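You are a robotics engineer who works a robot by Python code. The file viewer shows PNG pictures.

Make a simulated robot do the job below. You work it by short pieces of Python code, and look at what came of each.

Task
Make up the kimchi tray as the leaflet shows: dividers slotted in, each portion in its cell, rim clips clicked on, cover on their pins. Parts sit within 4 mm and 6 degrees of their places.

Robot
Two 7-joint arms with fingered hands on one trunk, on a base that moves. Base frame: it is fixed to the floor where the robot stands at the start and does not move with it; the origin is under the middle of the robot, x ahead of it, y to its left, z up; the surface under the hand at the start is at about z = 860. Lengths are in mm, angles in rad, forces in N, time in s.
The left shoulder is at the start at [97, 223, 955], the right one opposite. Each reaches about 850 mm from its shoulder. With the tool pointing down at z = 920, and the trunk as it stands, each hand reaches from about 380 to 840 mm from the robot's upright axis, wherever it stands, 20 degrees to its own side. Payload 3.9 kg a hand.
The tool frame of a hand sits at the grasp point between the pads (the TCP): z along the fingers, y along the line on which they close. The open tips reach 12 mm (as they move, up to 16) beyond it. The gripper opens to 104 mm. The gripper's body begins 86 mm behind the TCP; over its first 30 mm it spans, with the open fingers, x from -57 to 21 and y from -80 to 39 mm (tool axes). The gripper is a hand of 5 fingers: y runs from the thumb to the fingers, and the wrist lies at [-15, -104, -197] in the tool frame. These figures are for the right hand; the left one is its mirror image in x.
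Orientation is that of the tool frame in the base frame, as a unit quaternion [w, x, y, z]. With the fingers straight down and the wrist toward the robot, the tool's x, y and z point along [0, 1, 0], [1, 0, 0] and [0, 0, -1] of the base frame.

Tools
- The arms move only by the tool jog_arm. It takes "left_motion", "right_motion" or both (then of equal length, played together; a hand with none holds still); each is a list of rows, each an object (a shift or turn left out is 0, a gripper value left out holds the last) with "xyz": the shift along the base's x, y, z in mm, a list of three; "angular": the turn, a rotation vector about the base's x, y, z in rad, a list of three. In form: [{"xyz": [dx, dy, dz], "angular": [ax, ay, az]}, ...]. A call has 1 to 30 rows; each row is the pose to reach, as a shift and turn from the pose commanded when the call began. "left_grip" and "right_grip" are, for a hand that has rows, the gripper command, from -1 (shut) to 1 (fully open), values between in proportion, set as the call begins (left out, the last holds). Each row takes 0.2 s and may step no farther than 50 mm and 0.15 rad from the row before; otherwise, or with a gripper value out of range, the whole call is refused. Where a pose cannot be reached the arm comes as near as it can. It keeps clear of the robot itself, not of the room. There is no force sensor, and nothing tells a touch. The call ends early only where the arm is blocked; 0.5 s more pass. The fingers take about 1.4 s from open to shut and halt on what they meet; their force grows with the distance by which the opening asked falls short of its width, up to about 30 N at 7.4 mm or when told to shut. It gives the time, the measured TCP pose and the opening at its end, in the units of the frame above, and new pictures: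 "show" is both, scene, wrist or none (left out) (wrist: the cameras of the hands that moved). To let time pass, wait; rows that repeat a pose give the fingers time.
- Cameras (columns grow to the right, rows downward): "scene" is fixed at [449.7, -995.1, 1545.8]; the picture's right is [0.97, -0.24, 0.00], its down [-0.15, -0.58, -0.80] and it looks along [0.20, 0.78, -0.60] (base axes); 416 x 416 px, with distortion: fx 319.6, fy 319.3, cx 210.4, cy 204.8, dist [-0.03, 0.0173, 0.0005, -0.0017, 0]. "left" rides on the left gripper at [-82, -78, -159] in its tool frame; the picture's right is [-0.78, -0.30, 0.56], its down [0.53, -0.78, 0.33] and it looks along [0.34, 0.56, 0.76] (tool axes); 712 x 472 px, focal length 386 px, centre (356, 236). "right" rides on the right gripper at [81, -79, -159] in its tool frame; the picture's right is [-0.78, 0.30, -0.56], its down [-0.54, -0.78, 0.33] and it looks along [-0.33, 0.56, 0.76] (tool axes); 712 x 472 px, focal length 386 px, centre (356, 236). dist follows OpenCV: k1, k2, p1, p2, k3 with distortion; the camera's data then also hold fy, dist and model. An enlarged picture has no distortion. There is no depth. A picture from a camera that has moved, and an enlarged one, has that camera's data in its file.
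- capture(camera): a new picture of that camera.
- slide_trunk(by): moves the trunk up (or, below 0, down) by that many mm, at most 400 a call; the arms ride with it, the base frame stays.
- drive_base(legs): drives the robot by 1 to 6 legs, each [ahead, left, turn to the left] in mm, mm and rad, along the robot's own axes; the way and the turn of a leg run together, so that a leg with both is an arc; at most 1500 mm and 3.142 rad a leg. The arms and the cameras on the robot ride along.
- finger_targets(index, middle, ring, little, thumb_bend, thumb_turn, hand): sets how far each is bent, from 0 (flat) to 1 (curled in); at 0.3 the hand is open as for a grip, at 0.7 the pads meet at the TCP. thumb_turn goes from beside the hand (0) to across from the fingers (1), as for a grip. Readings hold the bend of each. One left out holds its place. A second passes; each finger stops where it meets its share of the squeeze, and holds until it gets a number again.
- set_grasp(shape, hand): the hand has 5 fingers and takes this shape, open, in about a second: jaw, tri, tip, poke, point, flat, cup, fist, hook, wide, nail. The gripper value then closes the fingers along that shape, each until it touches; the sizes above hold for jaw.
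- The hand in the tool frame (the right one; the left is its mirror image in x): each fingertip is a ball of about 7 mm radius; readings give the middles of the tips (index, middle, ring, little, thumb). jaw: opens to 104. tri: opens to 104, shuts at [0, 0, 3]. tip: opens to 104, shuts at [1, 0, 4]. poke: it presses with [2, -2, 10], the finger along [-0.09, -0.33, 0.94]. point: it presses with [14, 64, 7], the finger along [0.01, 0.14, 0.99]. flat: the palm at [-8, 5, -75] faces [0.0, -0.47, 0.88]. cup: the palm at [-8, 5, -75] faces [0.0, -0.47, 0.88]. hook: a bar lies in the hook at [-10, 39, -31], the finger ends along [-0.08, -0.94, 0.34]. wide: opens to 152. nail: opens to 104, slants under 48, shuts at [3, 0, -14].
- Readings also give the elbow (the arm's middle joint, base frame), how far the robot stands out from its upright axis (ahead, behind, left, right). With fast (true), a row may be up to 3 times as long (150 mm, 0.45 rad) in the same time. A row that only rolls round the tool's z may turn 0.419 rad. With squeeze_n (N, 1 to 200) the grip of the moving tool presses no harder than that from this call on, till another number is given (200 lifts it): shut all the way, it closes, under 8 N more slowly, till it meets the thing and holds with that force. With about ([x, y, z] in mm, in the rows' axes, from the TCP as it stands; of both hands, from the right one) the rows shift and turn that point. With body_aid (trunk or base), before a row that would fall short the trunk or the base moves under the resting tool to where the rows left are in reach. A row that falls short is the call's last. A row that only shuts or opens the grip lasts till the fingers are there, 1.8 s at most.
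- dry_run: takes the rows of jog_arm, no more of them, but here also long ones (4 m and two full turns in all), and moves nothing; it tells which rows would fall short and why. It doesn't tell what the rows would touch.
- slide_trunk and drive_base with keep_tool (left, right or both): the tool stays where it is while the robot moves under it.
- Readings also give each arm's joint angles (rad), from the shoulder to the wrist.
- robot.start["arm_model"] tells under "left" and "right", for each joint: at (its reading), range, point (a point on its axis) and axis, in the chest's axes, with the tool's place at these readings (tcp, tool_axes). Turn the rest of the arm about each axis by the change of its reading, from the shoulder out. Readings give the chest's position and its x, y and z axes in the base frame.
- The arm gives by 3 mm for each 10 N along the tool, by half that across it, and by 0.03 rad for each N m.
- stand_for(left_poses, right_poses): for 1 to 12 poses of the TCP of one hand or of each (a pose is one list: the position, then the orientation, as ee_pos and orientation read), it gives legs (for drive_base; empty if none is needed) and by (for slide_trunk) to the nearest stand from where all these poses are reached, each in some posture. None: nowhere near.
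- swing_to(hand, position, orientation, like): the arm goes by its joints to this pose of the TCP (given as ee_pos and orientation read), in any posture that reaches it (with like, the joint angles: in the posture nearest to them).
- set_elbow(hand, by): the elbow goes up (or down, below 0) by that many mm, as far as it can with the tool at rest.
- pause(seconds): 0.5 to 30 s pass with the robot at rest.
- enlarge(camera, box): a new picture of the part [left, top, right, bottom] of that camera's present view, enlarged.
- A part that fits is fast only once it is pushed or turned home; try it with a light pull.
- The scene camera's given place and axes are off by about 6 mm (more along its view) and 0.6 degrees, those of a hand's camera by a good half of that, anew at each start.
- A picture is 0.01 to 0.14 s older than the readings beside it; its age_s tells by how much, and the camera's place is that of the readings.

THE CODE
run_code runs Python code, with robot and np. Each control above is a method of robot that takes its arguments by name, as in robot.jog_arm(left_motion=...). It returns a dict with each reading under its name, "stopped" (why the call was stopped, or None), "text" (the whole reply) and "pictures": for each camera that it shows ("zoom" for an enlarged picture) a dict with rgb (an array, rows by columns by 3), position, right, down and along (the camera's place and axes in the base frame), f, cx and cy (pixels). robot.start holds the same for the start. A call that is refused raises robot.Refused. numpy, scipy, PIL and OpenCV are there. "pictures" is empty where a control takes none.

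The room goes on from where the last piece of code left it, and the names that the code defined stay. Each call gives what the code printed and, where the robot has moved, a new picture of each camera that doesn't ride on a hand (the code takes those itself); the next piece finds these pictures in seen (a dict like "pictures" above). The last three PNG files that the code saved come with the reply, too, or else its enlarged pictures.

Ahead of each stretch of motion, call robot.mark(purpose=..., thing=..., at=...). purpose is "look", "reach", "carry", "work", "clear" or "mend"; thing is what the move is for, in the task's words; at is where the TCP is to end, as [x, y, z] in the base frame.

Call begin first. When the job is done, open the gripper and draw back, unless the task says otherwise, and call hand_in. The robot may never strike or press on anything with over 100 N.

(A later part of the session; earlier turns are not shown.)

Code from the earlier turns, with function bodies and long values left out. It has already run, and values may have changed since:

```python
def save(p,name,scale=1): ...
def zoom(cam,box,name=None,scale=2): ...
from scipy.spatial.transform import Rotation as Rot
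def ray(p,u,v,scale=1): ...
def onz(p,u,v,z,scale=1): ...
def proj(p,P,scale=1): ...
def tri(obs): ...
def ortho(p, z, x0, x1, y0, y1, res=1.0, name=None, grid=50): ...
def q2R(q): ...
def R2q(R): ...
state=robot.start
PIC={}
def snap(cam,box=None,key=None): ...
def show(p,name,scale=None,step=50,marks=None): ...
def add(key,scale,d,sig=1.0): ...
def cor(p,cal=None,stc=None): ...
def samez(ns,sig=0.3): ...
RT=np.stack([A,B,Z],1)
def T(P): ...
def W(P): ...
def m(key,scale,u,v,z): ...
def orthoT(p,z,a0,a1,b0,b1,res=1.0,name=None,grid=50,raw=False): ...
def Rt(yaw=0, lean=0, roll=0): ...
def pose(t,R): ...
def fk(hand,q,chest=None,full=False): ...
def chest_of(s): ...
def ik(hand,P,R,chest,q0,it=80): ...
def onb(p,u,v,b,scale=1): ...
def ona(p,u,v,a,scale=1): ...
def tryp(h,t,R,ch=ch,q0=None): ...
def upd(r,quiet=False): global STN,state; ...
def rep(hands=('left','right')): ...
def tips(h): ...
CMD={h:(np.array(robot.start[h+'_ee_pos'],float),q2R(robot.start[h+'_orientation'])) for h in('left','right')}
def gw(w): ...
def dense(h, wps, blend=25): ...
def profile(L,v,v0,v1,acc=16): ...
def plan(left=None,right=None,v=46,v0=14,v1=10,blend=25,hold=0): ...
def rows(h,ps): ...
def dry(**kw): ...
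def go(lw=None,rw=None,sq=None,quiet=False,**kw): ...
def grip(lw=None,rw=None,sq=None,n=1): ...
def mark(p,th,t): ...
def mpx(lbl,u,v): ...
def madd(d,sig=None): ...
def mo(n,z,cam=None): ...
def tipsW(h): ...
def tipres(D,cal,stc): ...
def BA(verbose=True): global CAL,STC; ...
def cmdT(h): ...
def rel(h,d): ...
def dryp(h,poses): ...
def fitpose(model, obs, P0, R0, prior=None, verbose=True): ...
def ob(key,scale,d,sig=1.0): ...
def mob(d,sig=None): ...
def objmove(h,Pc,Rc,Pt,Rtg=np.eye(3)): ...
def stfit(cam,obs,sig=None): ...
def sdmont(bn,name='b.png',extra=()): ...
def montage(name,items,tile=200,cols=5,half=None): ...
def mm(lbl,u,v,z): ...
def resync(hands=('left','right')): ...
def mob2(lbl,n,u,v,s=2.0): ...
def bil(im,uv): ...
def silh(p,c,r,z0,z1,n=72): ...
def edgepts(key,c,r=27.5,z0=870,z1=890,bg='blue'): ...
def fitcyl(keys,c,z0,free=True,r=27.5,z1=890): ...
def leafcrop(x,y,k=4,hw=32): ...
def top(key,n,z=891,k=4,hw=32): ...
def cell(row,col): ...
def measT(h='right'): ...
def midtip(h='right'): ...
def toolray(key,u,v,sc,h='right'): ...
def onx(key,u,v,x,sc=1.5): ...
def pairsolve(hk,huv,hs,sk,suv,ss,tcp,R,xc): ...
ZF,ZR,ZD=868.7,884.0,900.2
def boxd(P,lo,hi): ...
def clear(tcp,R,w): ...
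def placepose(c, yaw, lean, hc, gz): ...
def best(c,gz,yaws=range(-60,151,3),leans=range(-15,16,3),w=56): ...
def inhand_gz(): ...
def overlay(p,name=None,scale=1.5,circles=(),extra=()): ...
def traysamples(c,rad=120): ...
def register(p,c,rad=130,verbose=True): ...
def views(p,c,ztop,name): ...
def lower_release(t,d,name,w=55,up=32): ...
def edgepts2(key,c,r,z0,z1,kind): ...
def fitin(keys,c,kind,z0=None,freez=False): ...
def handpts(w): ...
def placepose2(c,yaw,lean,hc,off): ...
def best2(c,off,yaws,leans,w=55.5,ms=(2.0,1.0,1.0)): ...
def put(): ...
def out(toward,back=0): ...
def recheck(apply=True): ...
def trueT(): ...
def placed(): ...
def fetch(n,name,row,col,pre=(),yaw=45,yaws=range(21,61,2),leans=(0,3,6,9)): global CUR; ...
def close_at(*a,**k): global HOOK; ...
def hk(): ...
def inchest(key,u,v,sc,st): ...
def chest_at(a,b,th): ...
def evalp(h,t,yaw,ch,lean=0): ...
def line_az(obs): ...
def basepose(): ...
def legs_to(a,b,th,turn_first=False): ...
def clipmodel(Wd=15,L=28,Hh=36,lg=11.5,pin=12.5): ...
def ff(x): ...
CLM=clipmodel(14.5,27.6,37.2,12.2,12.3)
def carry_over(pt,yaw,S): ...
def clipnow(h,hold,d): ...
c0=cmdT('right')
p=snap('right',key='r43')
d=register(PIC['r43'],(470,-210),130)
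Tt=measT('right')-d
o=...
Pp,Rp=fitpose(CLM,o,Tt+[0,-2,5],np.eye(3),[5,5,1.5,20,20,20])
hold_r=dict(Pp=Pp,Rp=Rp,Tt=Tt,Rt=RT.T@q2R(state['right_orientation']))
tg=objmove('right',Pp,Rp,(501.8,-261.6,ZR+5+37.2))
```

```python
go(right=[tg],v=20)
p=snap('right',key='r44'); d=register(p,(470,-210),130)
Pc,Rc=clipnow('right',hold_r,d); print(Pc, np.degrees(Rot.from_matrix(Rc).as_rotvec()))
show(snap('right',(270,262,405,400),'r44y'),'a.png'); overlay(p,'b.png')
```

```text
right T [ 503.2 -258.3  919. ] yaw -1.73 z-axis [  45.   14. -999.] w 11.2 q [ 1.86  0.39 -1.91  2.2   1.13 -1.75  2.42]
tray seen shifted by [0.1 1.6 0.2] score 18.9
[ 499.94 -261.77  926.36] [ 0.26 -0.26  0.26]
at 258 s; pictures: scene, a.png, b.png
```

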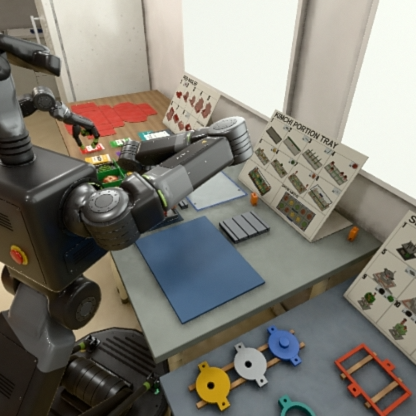

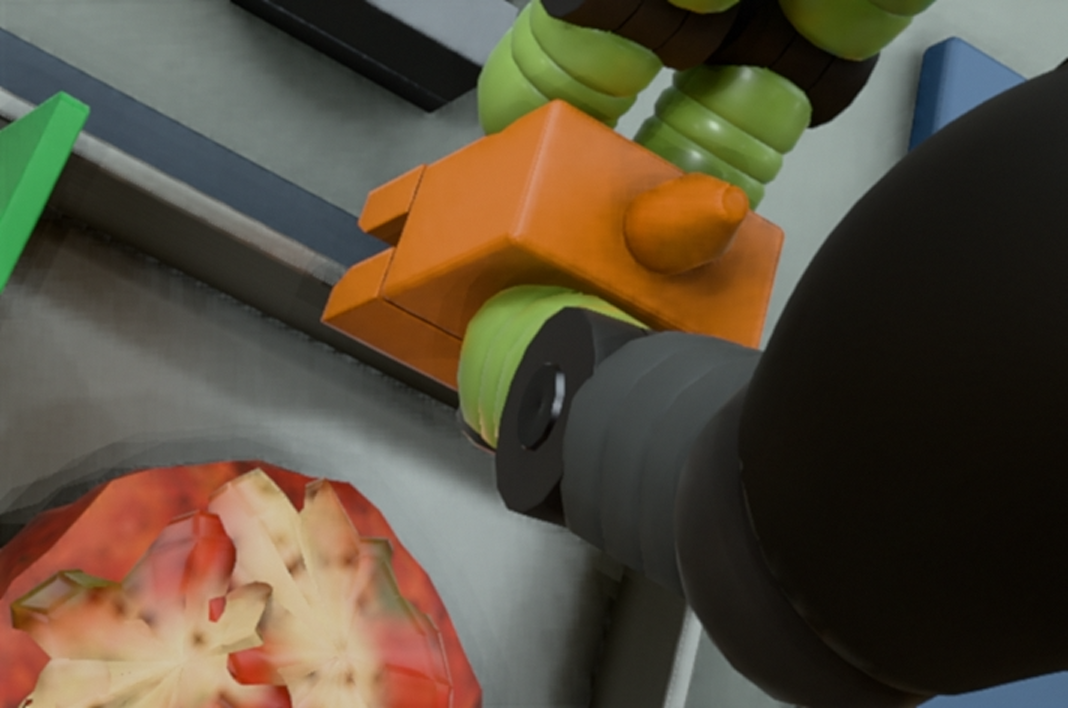

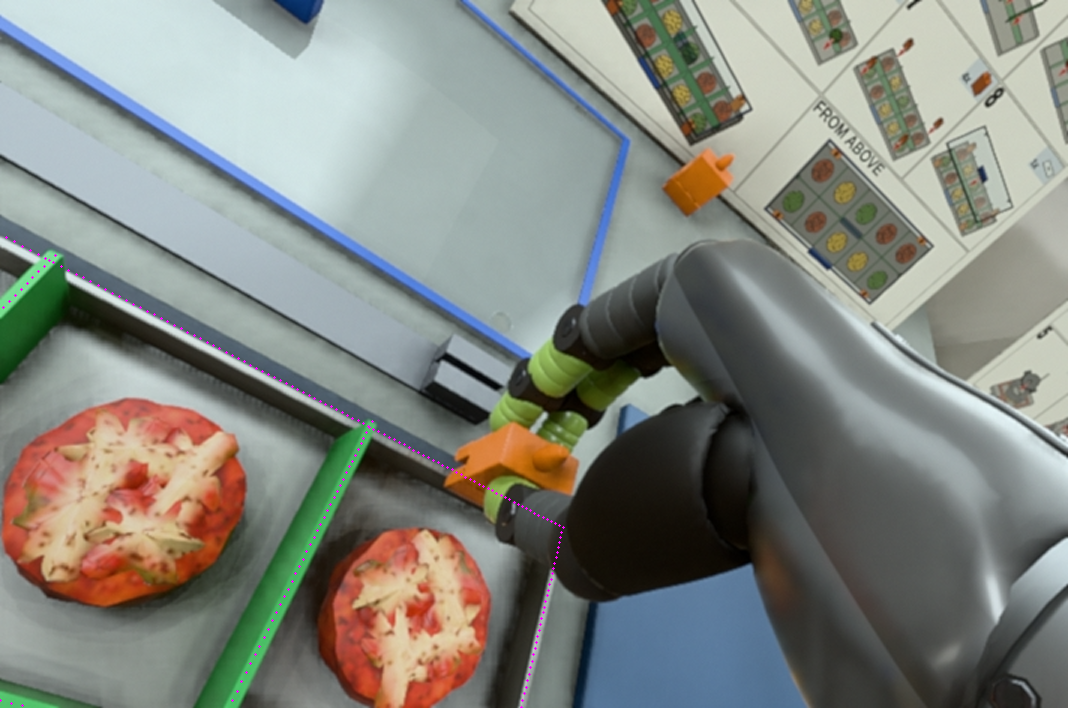

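```python
for u,v in [(90,133),(200,192),(340,265),(75,150),(200,217),(325,283),(688,612),(666,700),(702,630),(688,700)]: print((u,v),m('r44y',1.5,u,v,ZR))
for u,v in [(62,92),(90,108),(5,285)]: print((u,v),m('r44y',1.5,u,v,ZD))
o=ob('r44y',1.5,dict(tFL=(555,97), tNL=(511,237), tFR=(785,230), mNL=(380,298), bNL=(321,321), mFL=(426,165), pin=(735,203)),1.2)
P2,R2=fitpose(CLM,o,Pc,Rc,[5,5,1,5,5,5])
show(snap('right',(240,270,330,330),'r44x'),'a.png'); show(snap('right',(320,350,410,470),'r44w'),'b.png')
```

```text
(90, 133) [ 502.8 -219.4  884. ]
(200, 192) [ 502.7 -232.3  884. ]
(340, 265) [ 502.6 -249.6  884. ]
(75, 150) [ 500.5 -218.8  884. ]
(200, 217) [ 500.3 -233.4  884. ]
(325, 283) [ 500.1 -248.7  884. ]
(688, 612) [ 485.4 -302.1  884. ]
(666, 700) [ 475.9 -301.9  884. ]
(702, 630) [ 484.3 -304.4  884. ]
(688, 700) [ 476.8 -304.7  884. ]
(62, 92) [ 498.2 -212.   900.2]
(90, 108) [ 498.1 -215.   900.2]
(5, 285) [ 479.9 -215.   900.2]
pos [ 501.35 -261.7   926.55] rot deg (a,b,z) [-0.32  0.04 -0.2 ] sd [0.33 0.31 0.6  0.53 0.53 0.68] res [0.5 0.5 0.2 1.  0.9 0.8 0.6]
at 258 s; pictures: a.png, b.png
```

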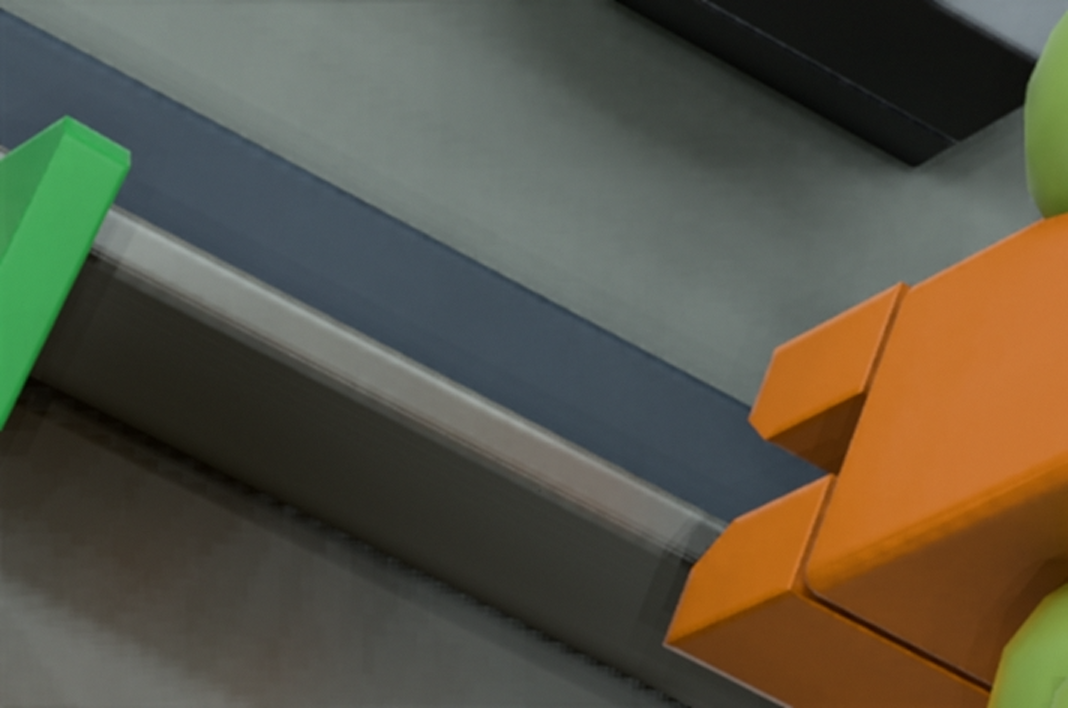

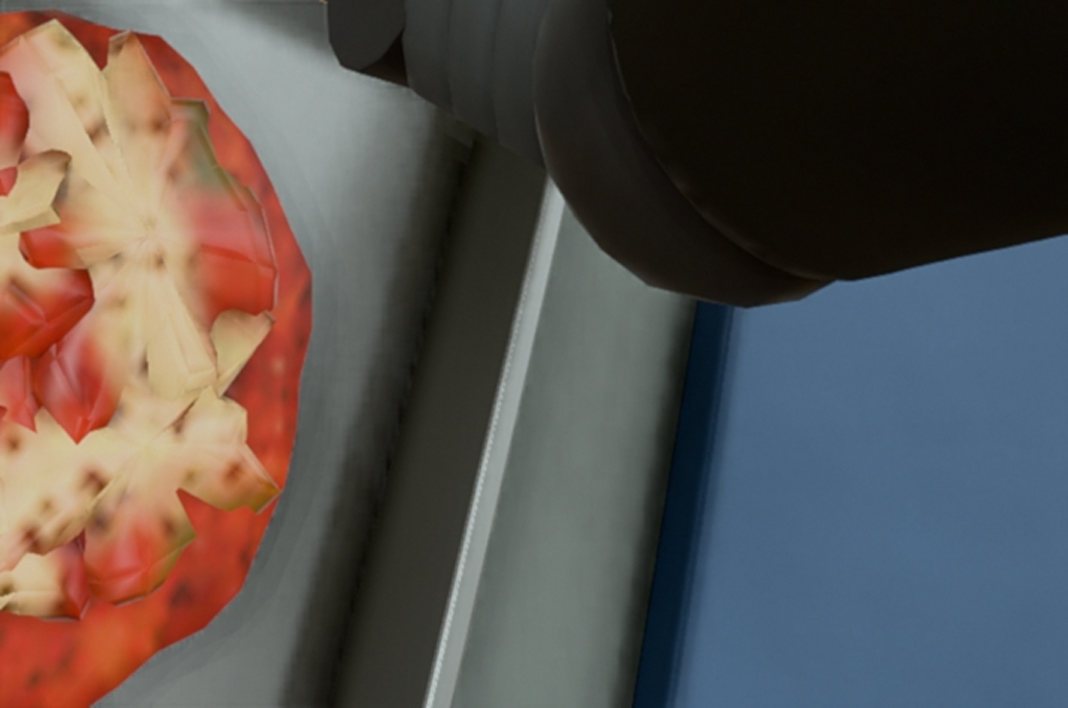

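```python
zb=P2[2]-37.2
for u,v in [(776,349),(750,420),(693,568),(665,643)]: print((u,v),m('r44x',1.5,u,v,zb))
for u,v in [(865,395),(834,474)]: print((u,v),m('r44x',1.5,u,v,zb+12.2))
for u,v in [(400,356),(385,398),(700,510),(680,552),(130,215),(105,255)]: print((u,v),m('r44x',1.5,u,v,ZR))
for u,v in [(548,178),(562,205),(424,706),(449,706)]: print((u,v),m('r44w',1.5,u,v,ZR))
```

```text
(776, 349) [ 509.1 -247.9  889.3]
(750, 420) [ 505.4 -248.   889.3]
(693, 568) [ 497.8 -247.9  889.3]
(665, 643) [ 494.2 -247.8  889.3]
(865, 395) [ 503.4 -248.   901.5]
(834, 474) [ 499.5 -247.9  901.5]
(400, 356) [ 502.6 -233.2  884. ]
(385, 398) [ 500.5 -233.3  884. ]
(700, 510) [ 502.7 -249.2  884. ]
(680, 552) [ 500.4 -249.   884. ]
(130, 215) [ 502.6 -219.4  884. ]
(105, 255) [ 500.5 -219.2  884. ]
(548, 178) [ 486.  -301.9  884. ]
(562, 205) [ 484.2 -304.1  884. ]
(424, 706) [ 440.9 -301.7  884. ]
(449, 706) [ 441.6 -304.2  884. ]
at 258 s; pictures: none, as the robot has not moved
```

```python
c0=cmdT('right'); Rk=CMD['right'][1]
mark('work','rim clip 2',c0+[0,-1.9,-17.5])
go(right=[(tuple(c0+[0,-1.9,-4]),Rk,2),(tuple(c0+[0,-1.9,-23.5]),Rk)],v=6,v0=4,v1=3,hold=1)
p=snap('right',key='r45'); d=register(p,(470,-210),130)
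show(snap('right',(270,262,405,400),'r45y'),'a.png'); show(snap('right',(270,280,340,330),'r45x'),'b.png'); print(cmdT('right'),measT('right'))
```

```text
right T [ 503.9 -261.   900.9] yaw -2.06 z-axis [  47.   18. -999.] w 11.6 q [ 1.82  0.39 -1.94  2.2   1.07 -1.74  2.45]
tray seen shifted by [-1.   2.2  1.2] score 18.1
[ 504.18 -262.93  893.58] [ 503.9  -261.04  900.9 ]
at 259 s; pictures: scene, a.png, b.png
```

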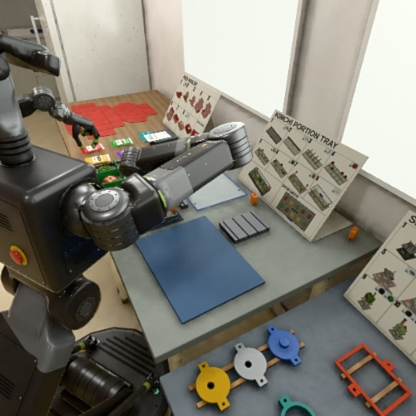

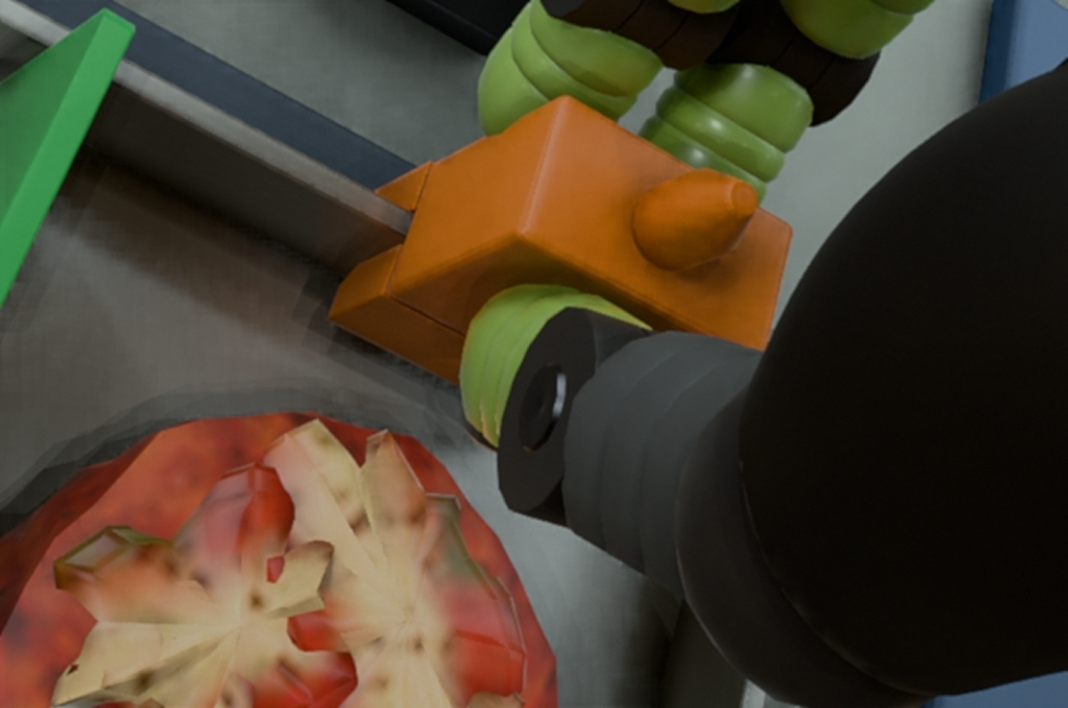

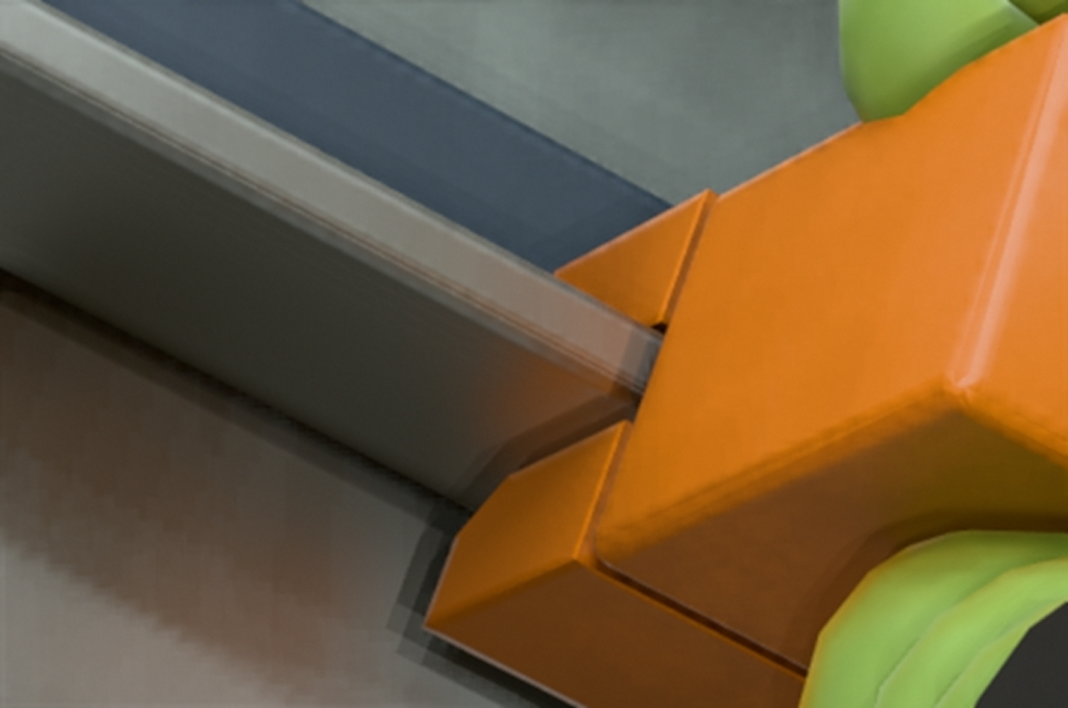

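```python
z0=measT('right')[2]
go(right=[(rel('right',(0,0,10)),Rk)],v=10,v0=10,v1=10,hold=1)
print(cmdT('right'),measT('right'),measT('right')[2]-z0)
show(snap('right',(270,280,340,330),'r46x'),'b.png')
```

```text
right T [ 503.5 -260.8  904.9] yaw -1.73 z-axis [  46.   12. -999.] w 10.6 q [ 1.83  0.39 -1.93  2.2   1.09 -1.75  2.44]
[ 504.18 -262.93  903.58] [ 503.54 -260.85  904.9 ] 4.0
at 260 s; pictures: scene, b.png
```

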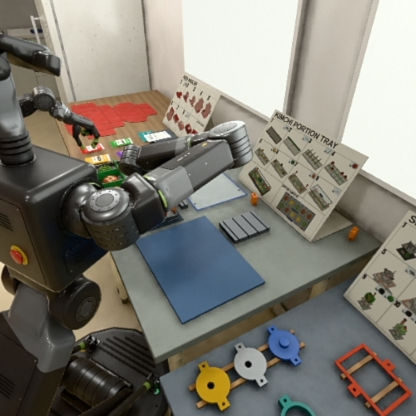

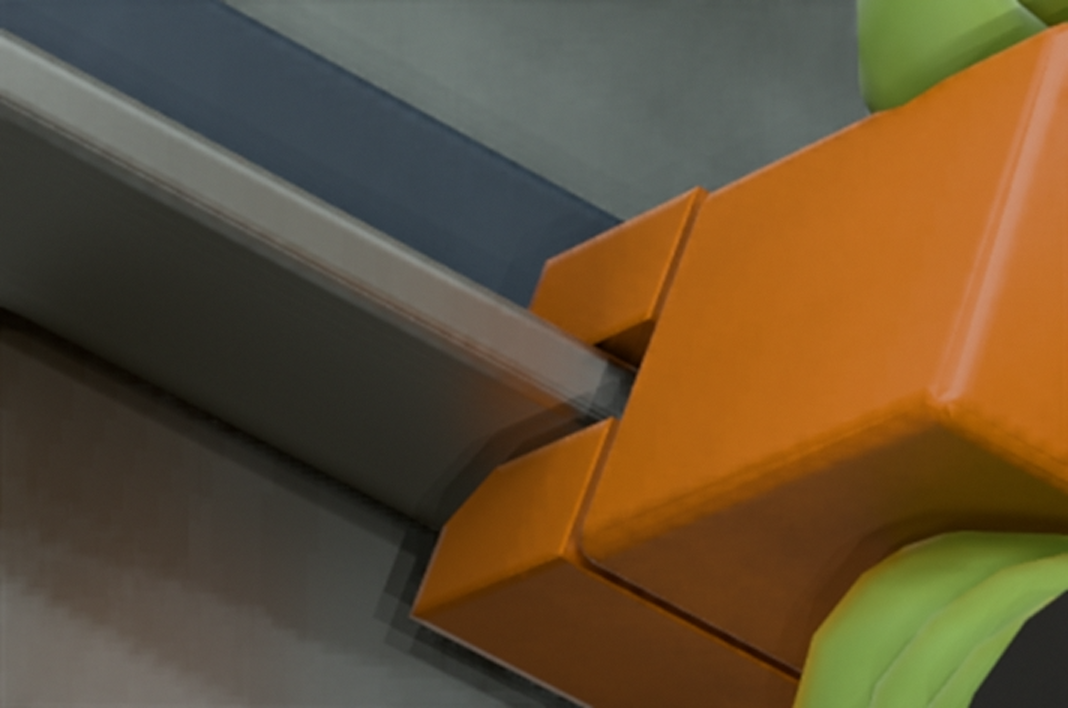

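```python
mark('mend','rim clip 2',rel('right',(0,0,12)))
go(right=[(rel('right',(0,0,12)),Rk)],v=8,v0=6,v1=5,rw=3,sq=28,hold=1)
p=snap('right',key='r47'); d=register(p,(470,-210),130)
show(snap('right',(270,262,405,400),'r47y'),'a.png'); show(snap('right',(240,270,330,330),'r47x'),'b.png'); snap('right',(320,350,410,470),'r47w'); print(cmdT('right'),measT('right'))
```

```text
right T [ 504.4 -261.2  916.9] yaw -1.89 z-axis [  42.   11. -999.] w 9.7 q [ 1.86  0.39 -1.92  2.2   1.12 -1.75  2.43]
tray seen shifted by [0.5 1.4 0.7] score 18.7
[ 504.18 -262.93  915.58] [ 504.39 -261.16  916.9 ]
at 261 s; pictures: scene, a.png, b.png
```

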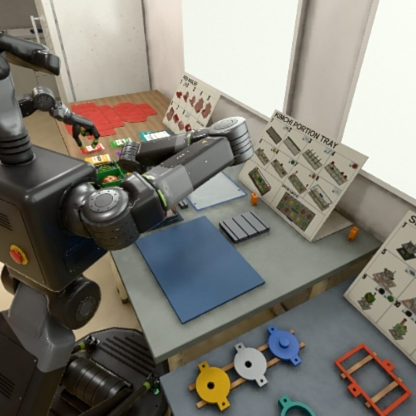

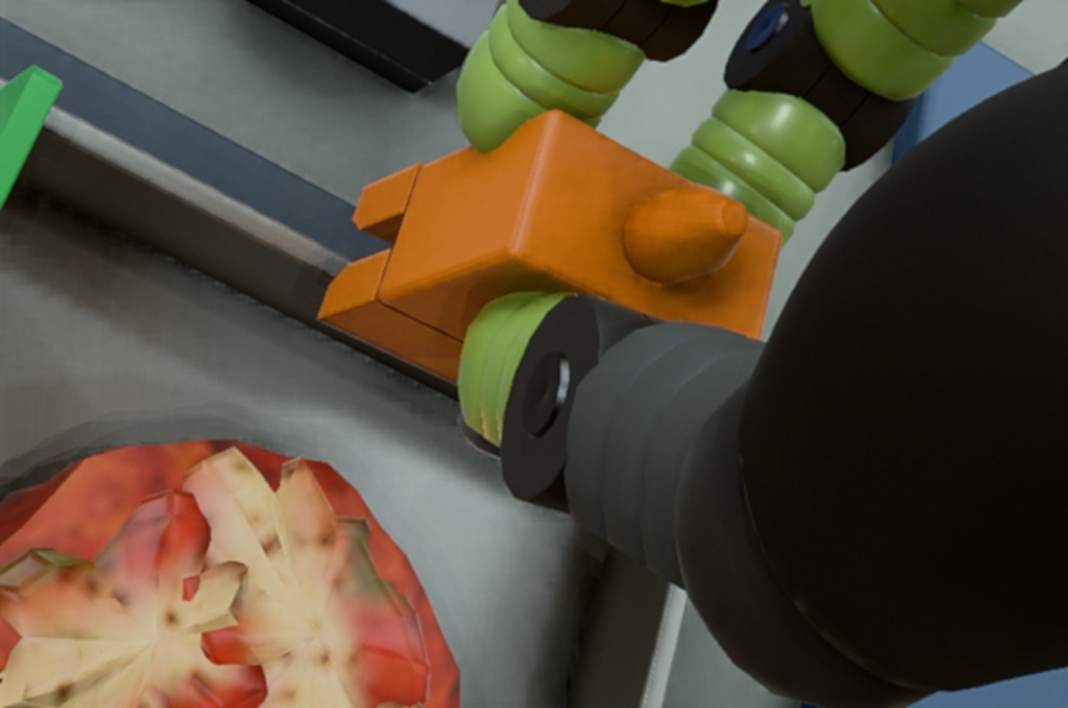

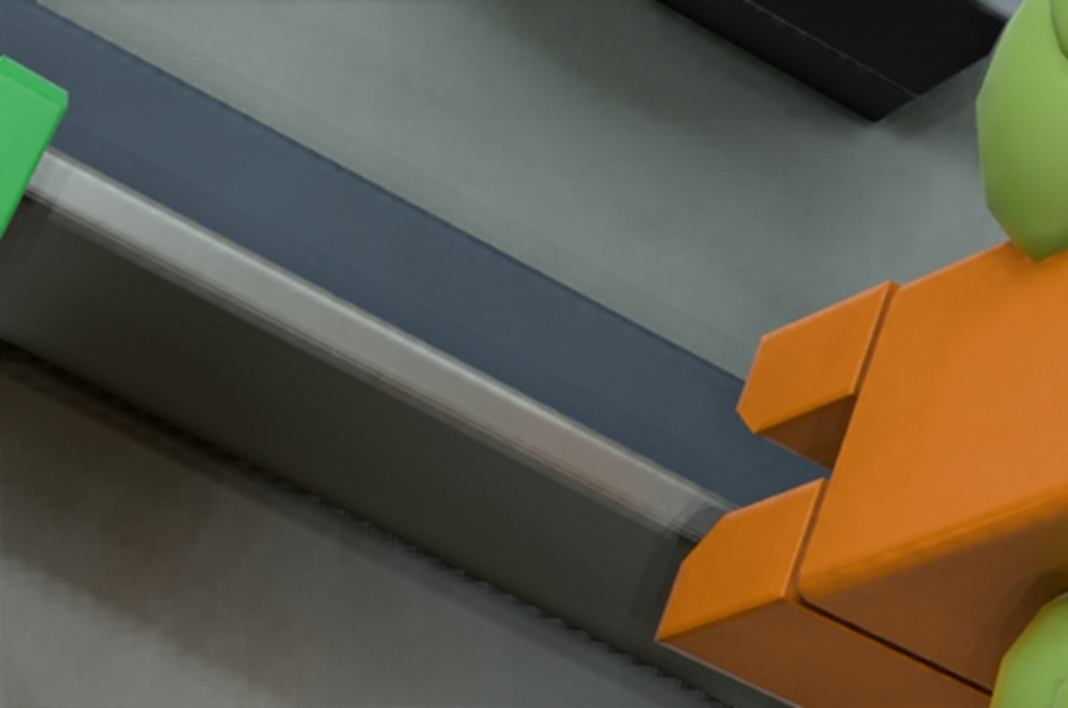

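```python
print(tips('right')-measT('right'))
o=ob('r47y',1.5,dict(tFL=(554,107), tNL=(511,254), tFR=(785,234), mNL=(378,300), bNL=(318,319), mFL=(419,164), pin=(734,216)),1.2)
P2,R2=fitpose(CLM,o,np.array([502,-264,924.]),np.eye(3),[5,5,1,15,15,15])
zb=P2[2]-37.2
for u,v in [(762,336),(737,411),(682,563),(657,640)]: print((u,v),m('r47x',1.5,u,v,zb))
for u,v in [(856,396),(825,479)]: print((u,v),m('r47x',1.5,u,v,zb+12.2))
for u,v in [(400,333),(385,375),(700,490),(680,530)]: print((u,v),m('r47x',1.5,u,v,ZR))
for u,v in [(672,585),(686,592),(642,700),(663,700)]: print((u,v),m('r47y',1.5,u,v,ZR))
for u,v in [(35,66),(62,83)]: print((u,v),m('r47y',1.5,u,v,ZD))
print(state['text'][-1500:])
```

```text
[[ 10.35  10.2   -2.46]
 [ 10.56 -13.22  -2.01]
 [ -7.33 -25.21  65.47]
 [ -9.89 -37.87  68.82]
 [-12.37   0.44  -3.21]]
pos [ 500.29 -265.38  925.02] rot deg (a,b,z) [ 1.29 -2.24  2.24] sd [0.36 0.34 0.67 0.55 0.53 0.7 ] res [0.4 0.4 1.  1.2 0.7 1.  0.7]
(762, 336) [ 509.  -250.6  887.8]
(737, 411) [ 505.2 -250.7  887.8]
(682, 563) [ 497.5 -250.8  887.8]
(657, 640) [ 493.9 -251.   887.8]
(856, 396) [ 502.9 -251.1  900. ]
(825, 479) [ 498.8 -251.1  900. ]
(400, 333) [ 502.6 -235.8  884. ]
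(385, 375) [ 500.5 -235.9  884. ]
(700, 490) [ 502.6 -251.8  884. ]
(680, 530) [ 500.5 -251.5  884. ]
(672, 585) [ 486.7 -301.8  884. ]
(686, 592) [ 486.6 -303.8  884. ]
(642, 700) [ 474.2 -301.5  884. ]
(663, 700) [ 475.1 -304.1  884. ]
(35, 66) [ 498.2 -212.   900.2]
(62, 83) [ 498.  -214.9  900.2]
time: 261.3
left_ee_pos: [281.1, 201.9, 984.5]
left_orientation: [-0.001, 0.58, 0.814, -0.001]
left_gripper_width: 22.9
left_shape: tri
left_bend: [0.61, 0.61, 0.95, 0.96, 0.61, 1.0]
left_fingertips: [[-8.3, 18.1, 3.9], [9.6, 20.3, 3.8], [25.6, -6.6, -54.0], [36.2, -7.8, -61.6], [0.2, -20.2, 3.0]]
left_joint angles: [1.223, 1.326, -0.976, 1.951, 1.489, -1.152, 0.105]
left_elbow: [-101.1, 91.0, 1117.4]
right_ee_pos: [552.7, -130.9, 916.9]
right_orientation: [0.008, 0.628, 0.778, 0.02]
right_gripper_width: 9.7
right_shape: tri
right_bend: [0.68, 0.68, 1.0, 1.0, 0.66, 1.0]
right_fingertips: [[10.5, 9.9, 3.0], [-12.9, 10.9, 2.3], [-24.6, -3.8, -66.0], [-37.3, -5.8, -69.6], [0.0, -12.5, 2.7]]
right_joint angles: [1.859, 0.394, -1.922, 2.204, 1.121, -1.747, 2.428]
right_elbow: [678.5, -340.1, 1209.3]
right joints allow a turn about the tool's z of: [0.698, -1.571]
trunk travel left (down, up): [-263.0, 128.0]
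robot x, y, heading: [210.8, -357.8, 0.824]
stands out: [519.0, 387.0, 610.0, 398.0]
chest position: [202.7, -365.9, 1148.0]
chest axes: [[0.6758, 0.7345, -0.0614], [-0.7359, 0.677, -0.0014], [0.0405, 0.0462, 0.9981]]
at 261 s; pictures: none, as the robot has not moved
```

```python
tg=objmove('right',P2,R2,(501.55,-263.6,923.5)); print(tg[0],cmdT('right'))
Rk=tg[1]
mark('mend','rim clip 2',np.array(tg[0])+[0,0,-14.5])
go(right=[(tg[0],Rk,1),(tuple(np.array(tg[0])+[0,0,-9]),Rk)],v=5,v0=4,v1=3,hold=1)
p=snap('right',key='r48'); d=register(p,(470,-210),130)
show(snap('right',(250,255,405,400),'r48y'),'a.png'); show(snap('right',(270,280,340,330),'r48x'),'b.png'); print(cmdT('right'),measT('right'),state['right_fingertips'])
```

```text
(np.float64(505.15027107985156), np.float64(-261.5120316572226), np.float64(913.861098929939)) [ 504.18 -262.93  915.58]
right T [ 503.9 -260.4  908.3] yaw -3.91 z-axis [    4.    -9. -1000.] w 8.6 q [ 1.83  0.39 -1.92  2.16  1.15 -1.74  2.42]
tray seen shifted by [0.4 2.7 1.8] score 16.8
[ 505.15 -261.51  904.86] [ 503.85 -260.41  908.3 ] [[7.4, 10.9, 3.9], [-8.0, 10.0, 3.7], [-24.6, -3.8, -66.0], [-37.3, -5.8, -69.6], [-2.2, -11.5, 2.6]]
at 263 s; pictures: scene, a.png, b.png
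```

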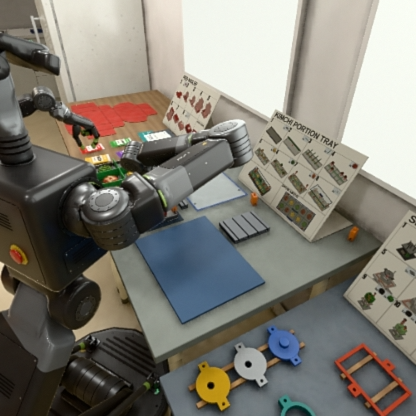

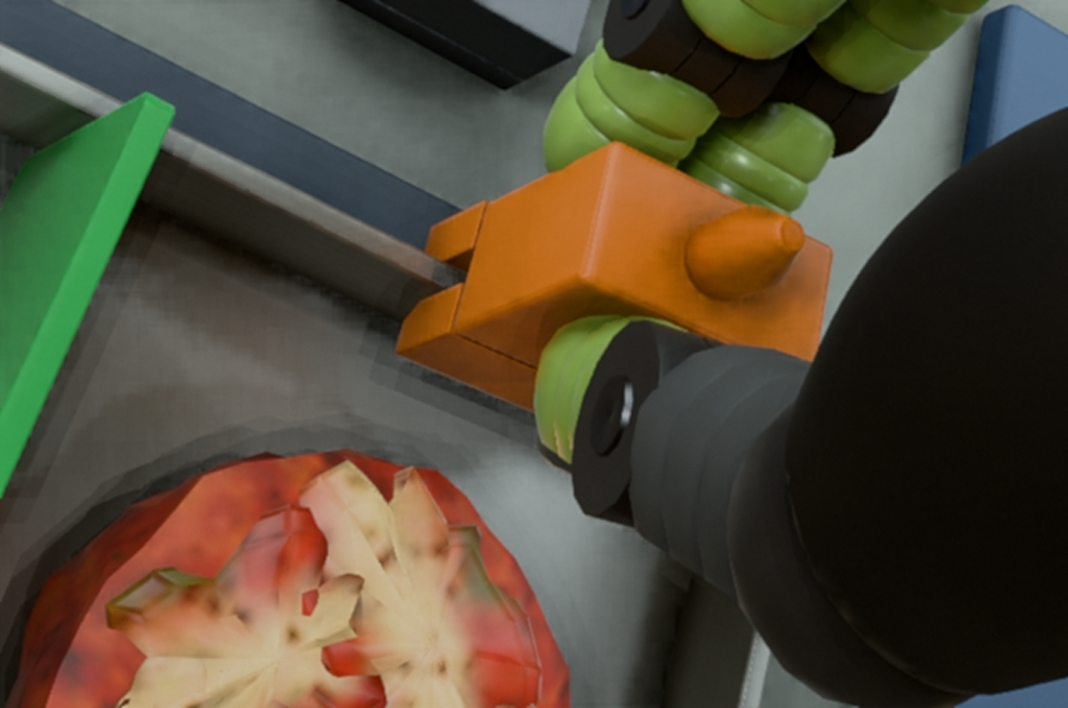

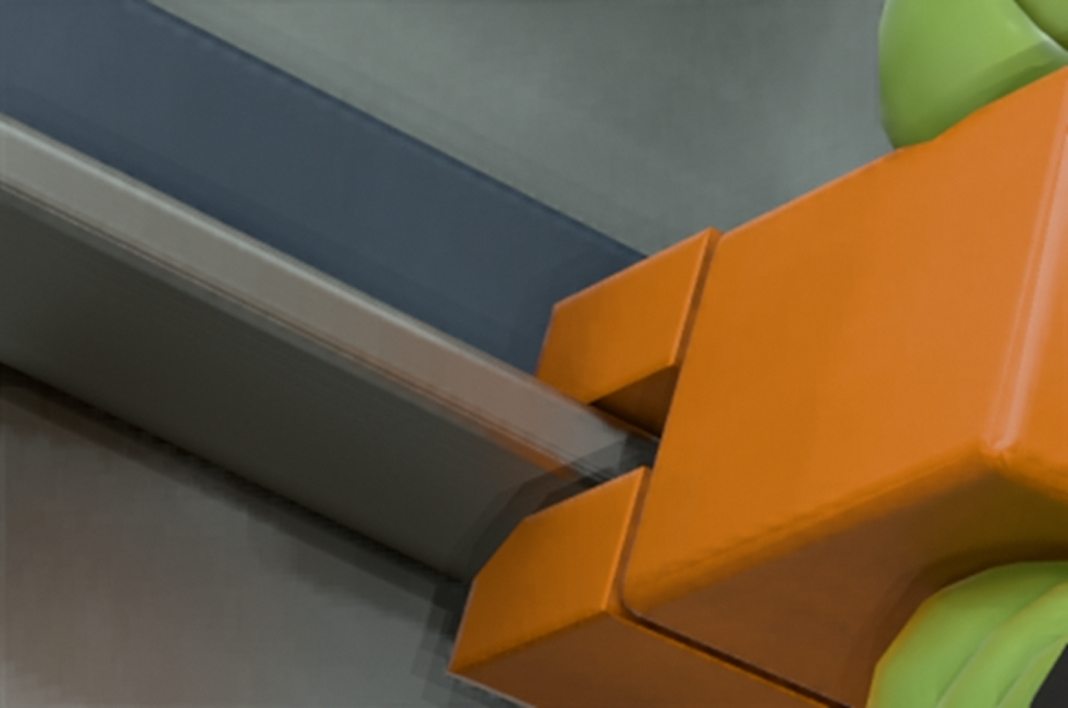

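```python
o=ob('r48y',1.5,dict(tFL=(614,139), tNL=(584,280), tFR=(835,250), mNL=(452,333), bNL=(396,352), mFL=(486,201), pin=(791,234)),1.2)
P2,R2=fitpose(CLM,o,np.array([501.5,-263.6,915.]),np.eye(3),[5,5,1.5,15,15,15])
zb=P2[2]-37.2
for u,v in [(678,366),(648,467)]: print((u,v),m('r48x',1.5,u,v,zb+12.2))
for u,v in [(300,258),(290,315),(560,390),(545,440)]: print((u,v),m('r48x',1.5,u,v,ZR))
for u,v in [(757,632),(770,650),(741,700),(760,700)]: print((u,v),m('r48y',1.5,u,v,ZR))
for u,v in [(147,92),(175,108),(3,495)]: print((u,v),m('r48y',1.5,u,v,ZD))
print(np.degrees(Rot.from_matrix(R2).as_rotvec()))
```

```text
pos [ 503.33 -265.72  913.67] rot deg (a,b,z) [-0.54  1.8   2.25] sd [0.35 0.41 0.73 0.63 0.56 0.74] res [0.4 1.4 0.8 1.  0.4 0.7 1.1]
(678, 366) [ 503.9 -252.1  888.7]
(648, 467) [ 500.  -252.2  888.7]
(300, 258) [ 503.  -238.9  884. ]
(290, 315) [ 501.  -239.3  884. ]
(560, 390) [ 502.9 -250.   884. ]
(545, 440) [ 501.  -250.1  884. ]
(757, 632) [ 480.8 -300.6  884. ]
(770, 650) [ 479.6 -302.8  884. ]
(741, 700) [ 473.6 -300.4  884. ]
(760, 700) [ 474.4 -302.8  884. ]
(147, 92) [ 498.5 -211.7  900.2]
(175, 108) [ 498.3 -214.6  900.2]
(3, 495) [ 462.5 -214.5  900.2]
[-0.54  1.8   2.25]
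at 263 s; pictures: none, as the robot has not moved
```

```python
tg=objmove('right',P2,R2,(502.0,-262.5,912.5)); print(tg[0],cmdT('right')); Rk=tg[1]
go(right=[tg],v=3,v0=3,v1=3,hold=1)
p=snap('right',key='r49'); d=register(p,(470,-210),130)
show(snap('right',(250,255,405,400),'r49y'),'a.png'); show(snap('right',(270,280,340,330),'r49x'),'b.png'); print(cmdT('right'),measT('right'),state['right_fingertips'])
```

```text
(np.float64(504.2621689668341), np.float64(-258.2920152105277), np.float64(903.7984750553524)) [ 505.15 -261.51  904.86]
right T [ 503.  -257.   905.4] yaw -6.10 z-axis [  39.   -4. -999.] w 8.3 q [ 1.82  0.35 -1.92  2.14  1.14 -1.78  2.48]
tray seen shifted by [2.1 1.7 0.6] score 16.0
[ 504.26 -258.29  903.8 ] [ 502.96 -256.99  905.4 ] [[8.8, 10.7, 3.7], [-6.6, 11.5, 3.0], [-24.6, -3.8, -66.0], [-37.3, -5.8, -69.6], [-1.6, -12.4, 3.5]]
at 265 s; pictures: scene, a.png, b.png
```

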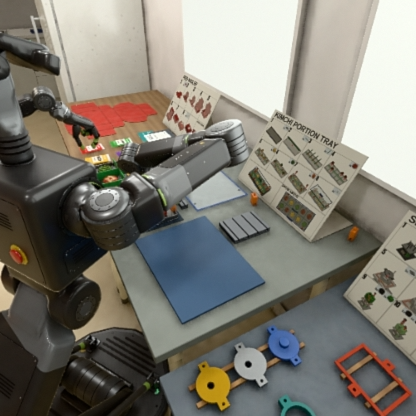

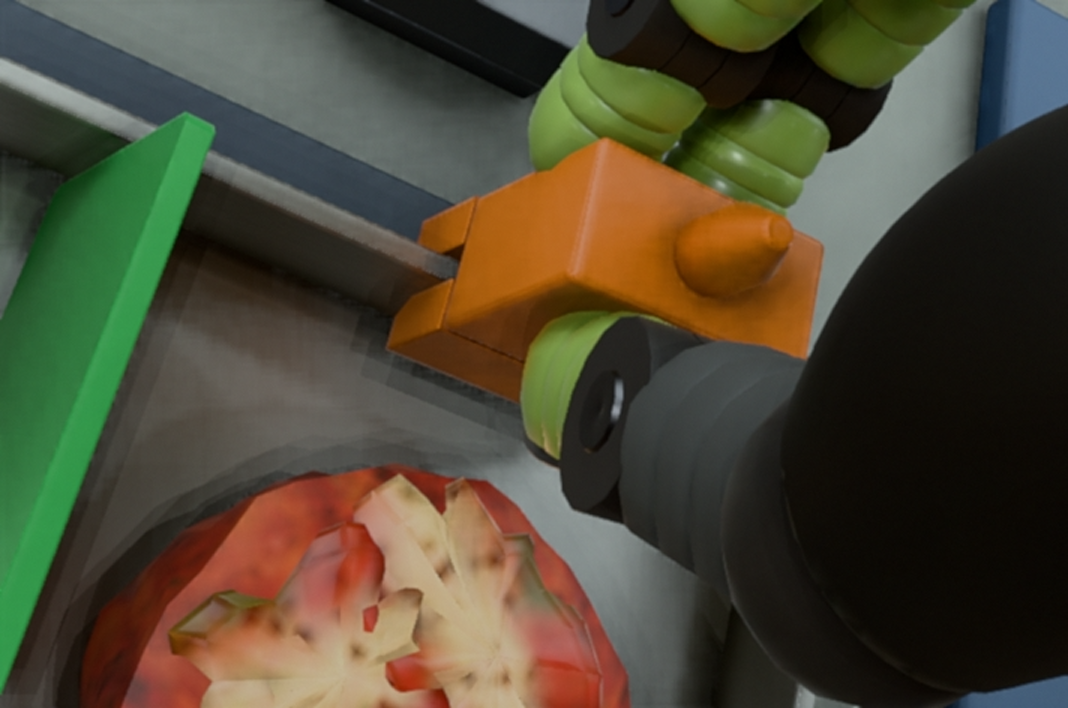

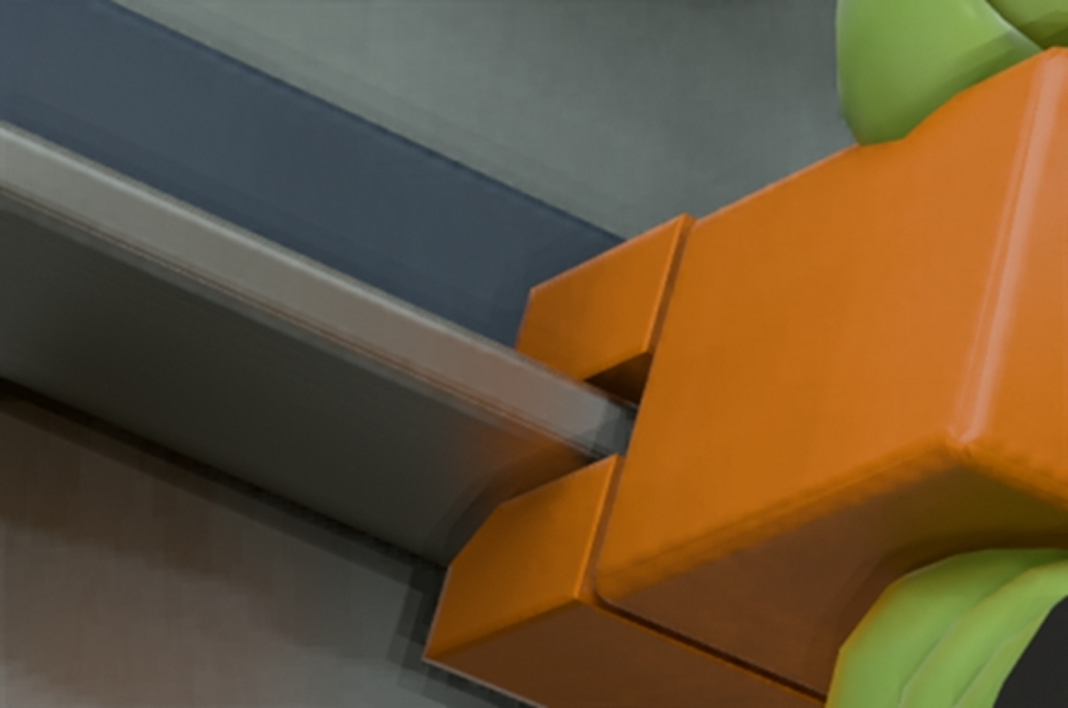

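```python
o=ob('r49y',1.5,dict(tFL=(604,136), tNL=(571,277), tFR=(826,245), mNL=(441,327), bNL=(387,348), mFL=(476,196), pin=(780,231)),1.2)
P2,R2=fitpose(CLM,o,np.array([501.5,-262.6,912.]),np.eye(3),[5,5,1.5,15,15,15])
zb=P2[2]-37.2
for u,v in [(652,353),(619,454)]: print((u,v),m('r49x',1.5,u,v,zb+12.2))
for u,v in [(300,255),(290,312),(560,370),(545,425)]: print((u,v),m('r49x',1.5,u,v,ZR))
for u,v in [(185,112),(215,127),(3,690)]: print((u,v),m('r49y',1.5,u,v,ZD))
show(snap('right',(320,380,410,470),'r49w'),'b.png')
```

```text
pos [ 500.6  -260.92  913.51] rot deg (a,b,z) [-0.17 -0.58  0.31] sd [0.36 0.42 0.74 0.59 0.55 0.71] res [0.2 0.5 0.7 0.3 0.3 0.9 0.7]
(652, 353) [ 502.7 -247.3  888.5]
(619, 454) [ 498.7 -247.1  888.5]
(300, 255) [ 502.5 -235.   884. ]
(290, 312) [ 500.4 -235.3  884. ]
(560, 370) [ 502.6 -246.   884. ]
(545, 425) [ 500.4 -246.   884. ]
(185, 112) [ 498.1 -211.6  900.2]
(215, 127) [ 498.  -214.7  900.2]
(3, 690) [ 448.4 -214.4  900.2]
at 265 s; pictures: b.png
```

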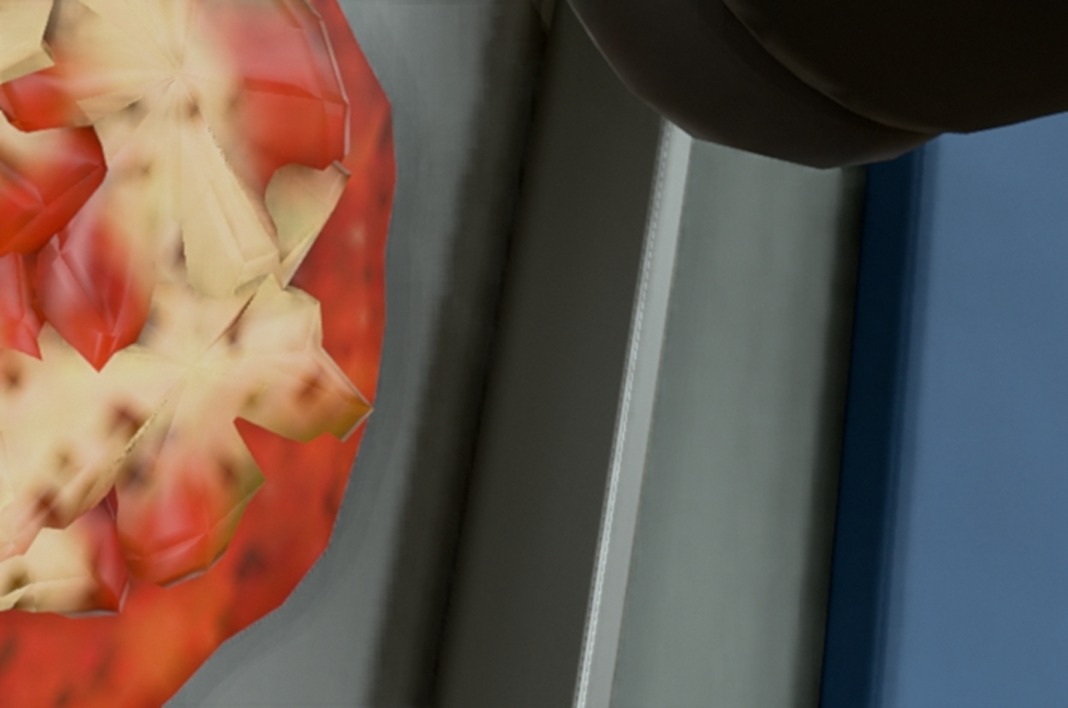

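```python
for u,v in [(665,122),(692,140),(573,705),(609,705)]: print((u,v),m('r49w',1.5,u,v,ZR))
```

```text
(665, 122) [ 473.7 -302.   884. ]
(692, 140) [ 473.2 -304.4  884. ]
(573, 705) [ 439.1 -301.6  884. ]
(609, 705) [ 439.6 -304.4  884. ]
at 265 s; pictures: none, as the robot has not moved
```

```python
c0=cmdT('right'); z0=measT('right')[2]
mark('work','rim clip 2',c0+[0.3,-1.4,-3.5])
go(right=[(tuple(c0+[0.3,-1.4,-1]),Rk,0.5),(tuple(c0+[0.3,-1.4,-13]),Rk)],v=4,v0=2,v1=3,hold=2)
p=snap('right',key='r50'); d=register(p,(470,-210),130)
show(snap('right',(250,255,405,400),'r50y'),'a.png'); show(snap('right',(270,280,340,330),'r50x'),'b.png'); print(cmdT('right'),measT('right'),state['right_fingertips'])
```

```text
right T [ 503.6 -258.3  900.7] yaw -6.27 z-axis [  44.   -1. -999.] w 8.4 q [ 1.81  0.35 -1.93  2.14  1.12 -1.78  2.48]
tray seen shifted by [-0.   2.6  0.7] score 15.5
[ 504.56 -259.69  890.8 ] [ 503.56 -258.28  900.7 ] [[9.8, 11.6, 4.6], [-7.1, 10.7, 2.8], [-24.6, -3.8, -66.0], [-37.3, -5.8, -69.6], [0.0, -12.1, 3.5]]
at 267 s; pictures: scene, a.png, b.png
```

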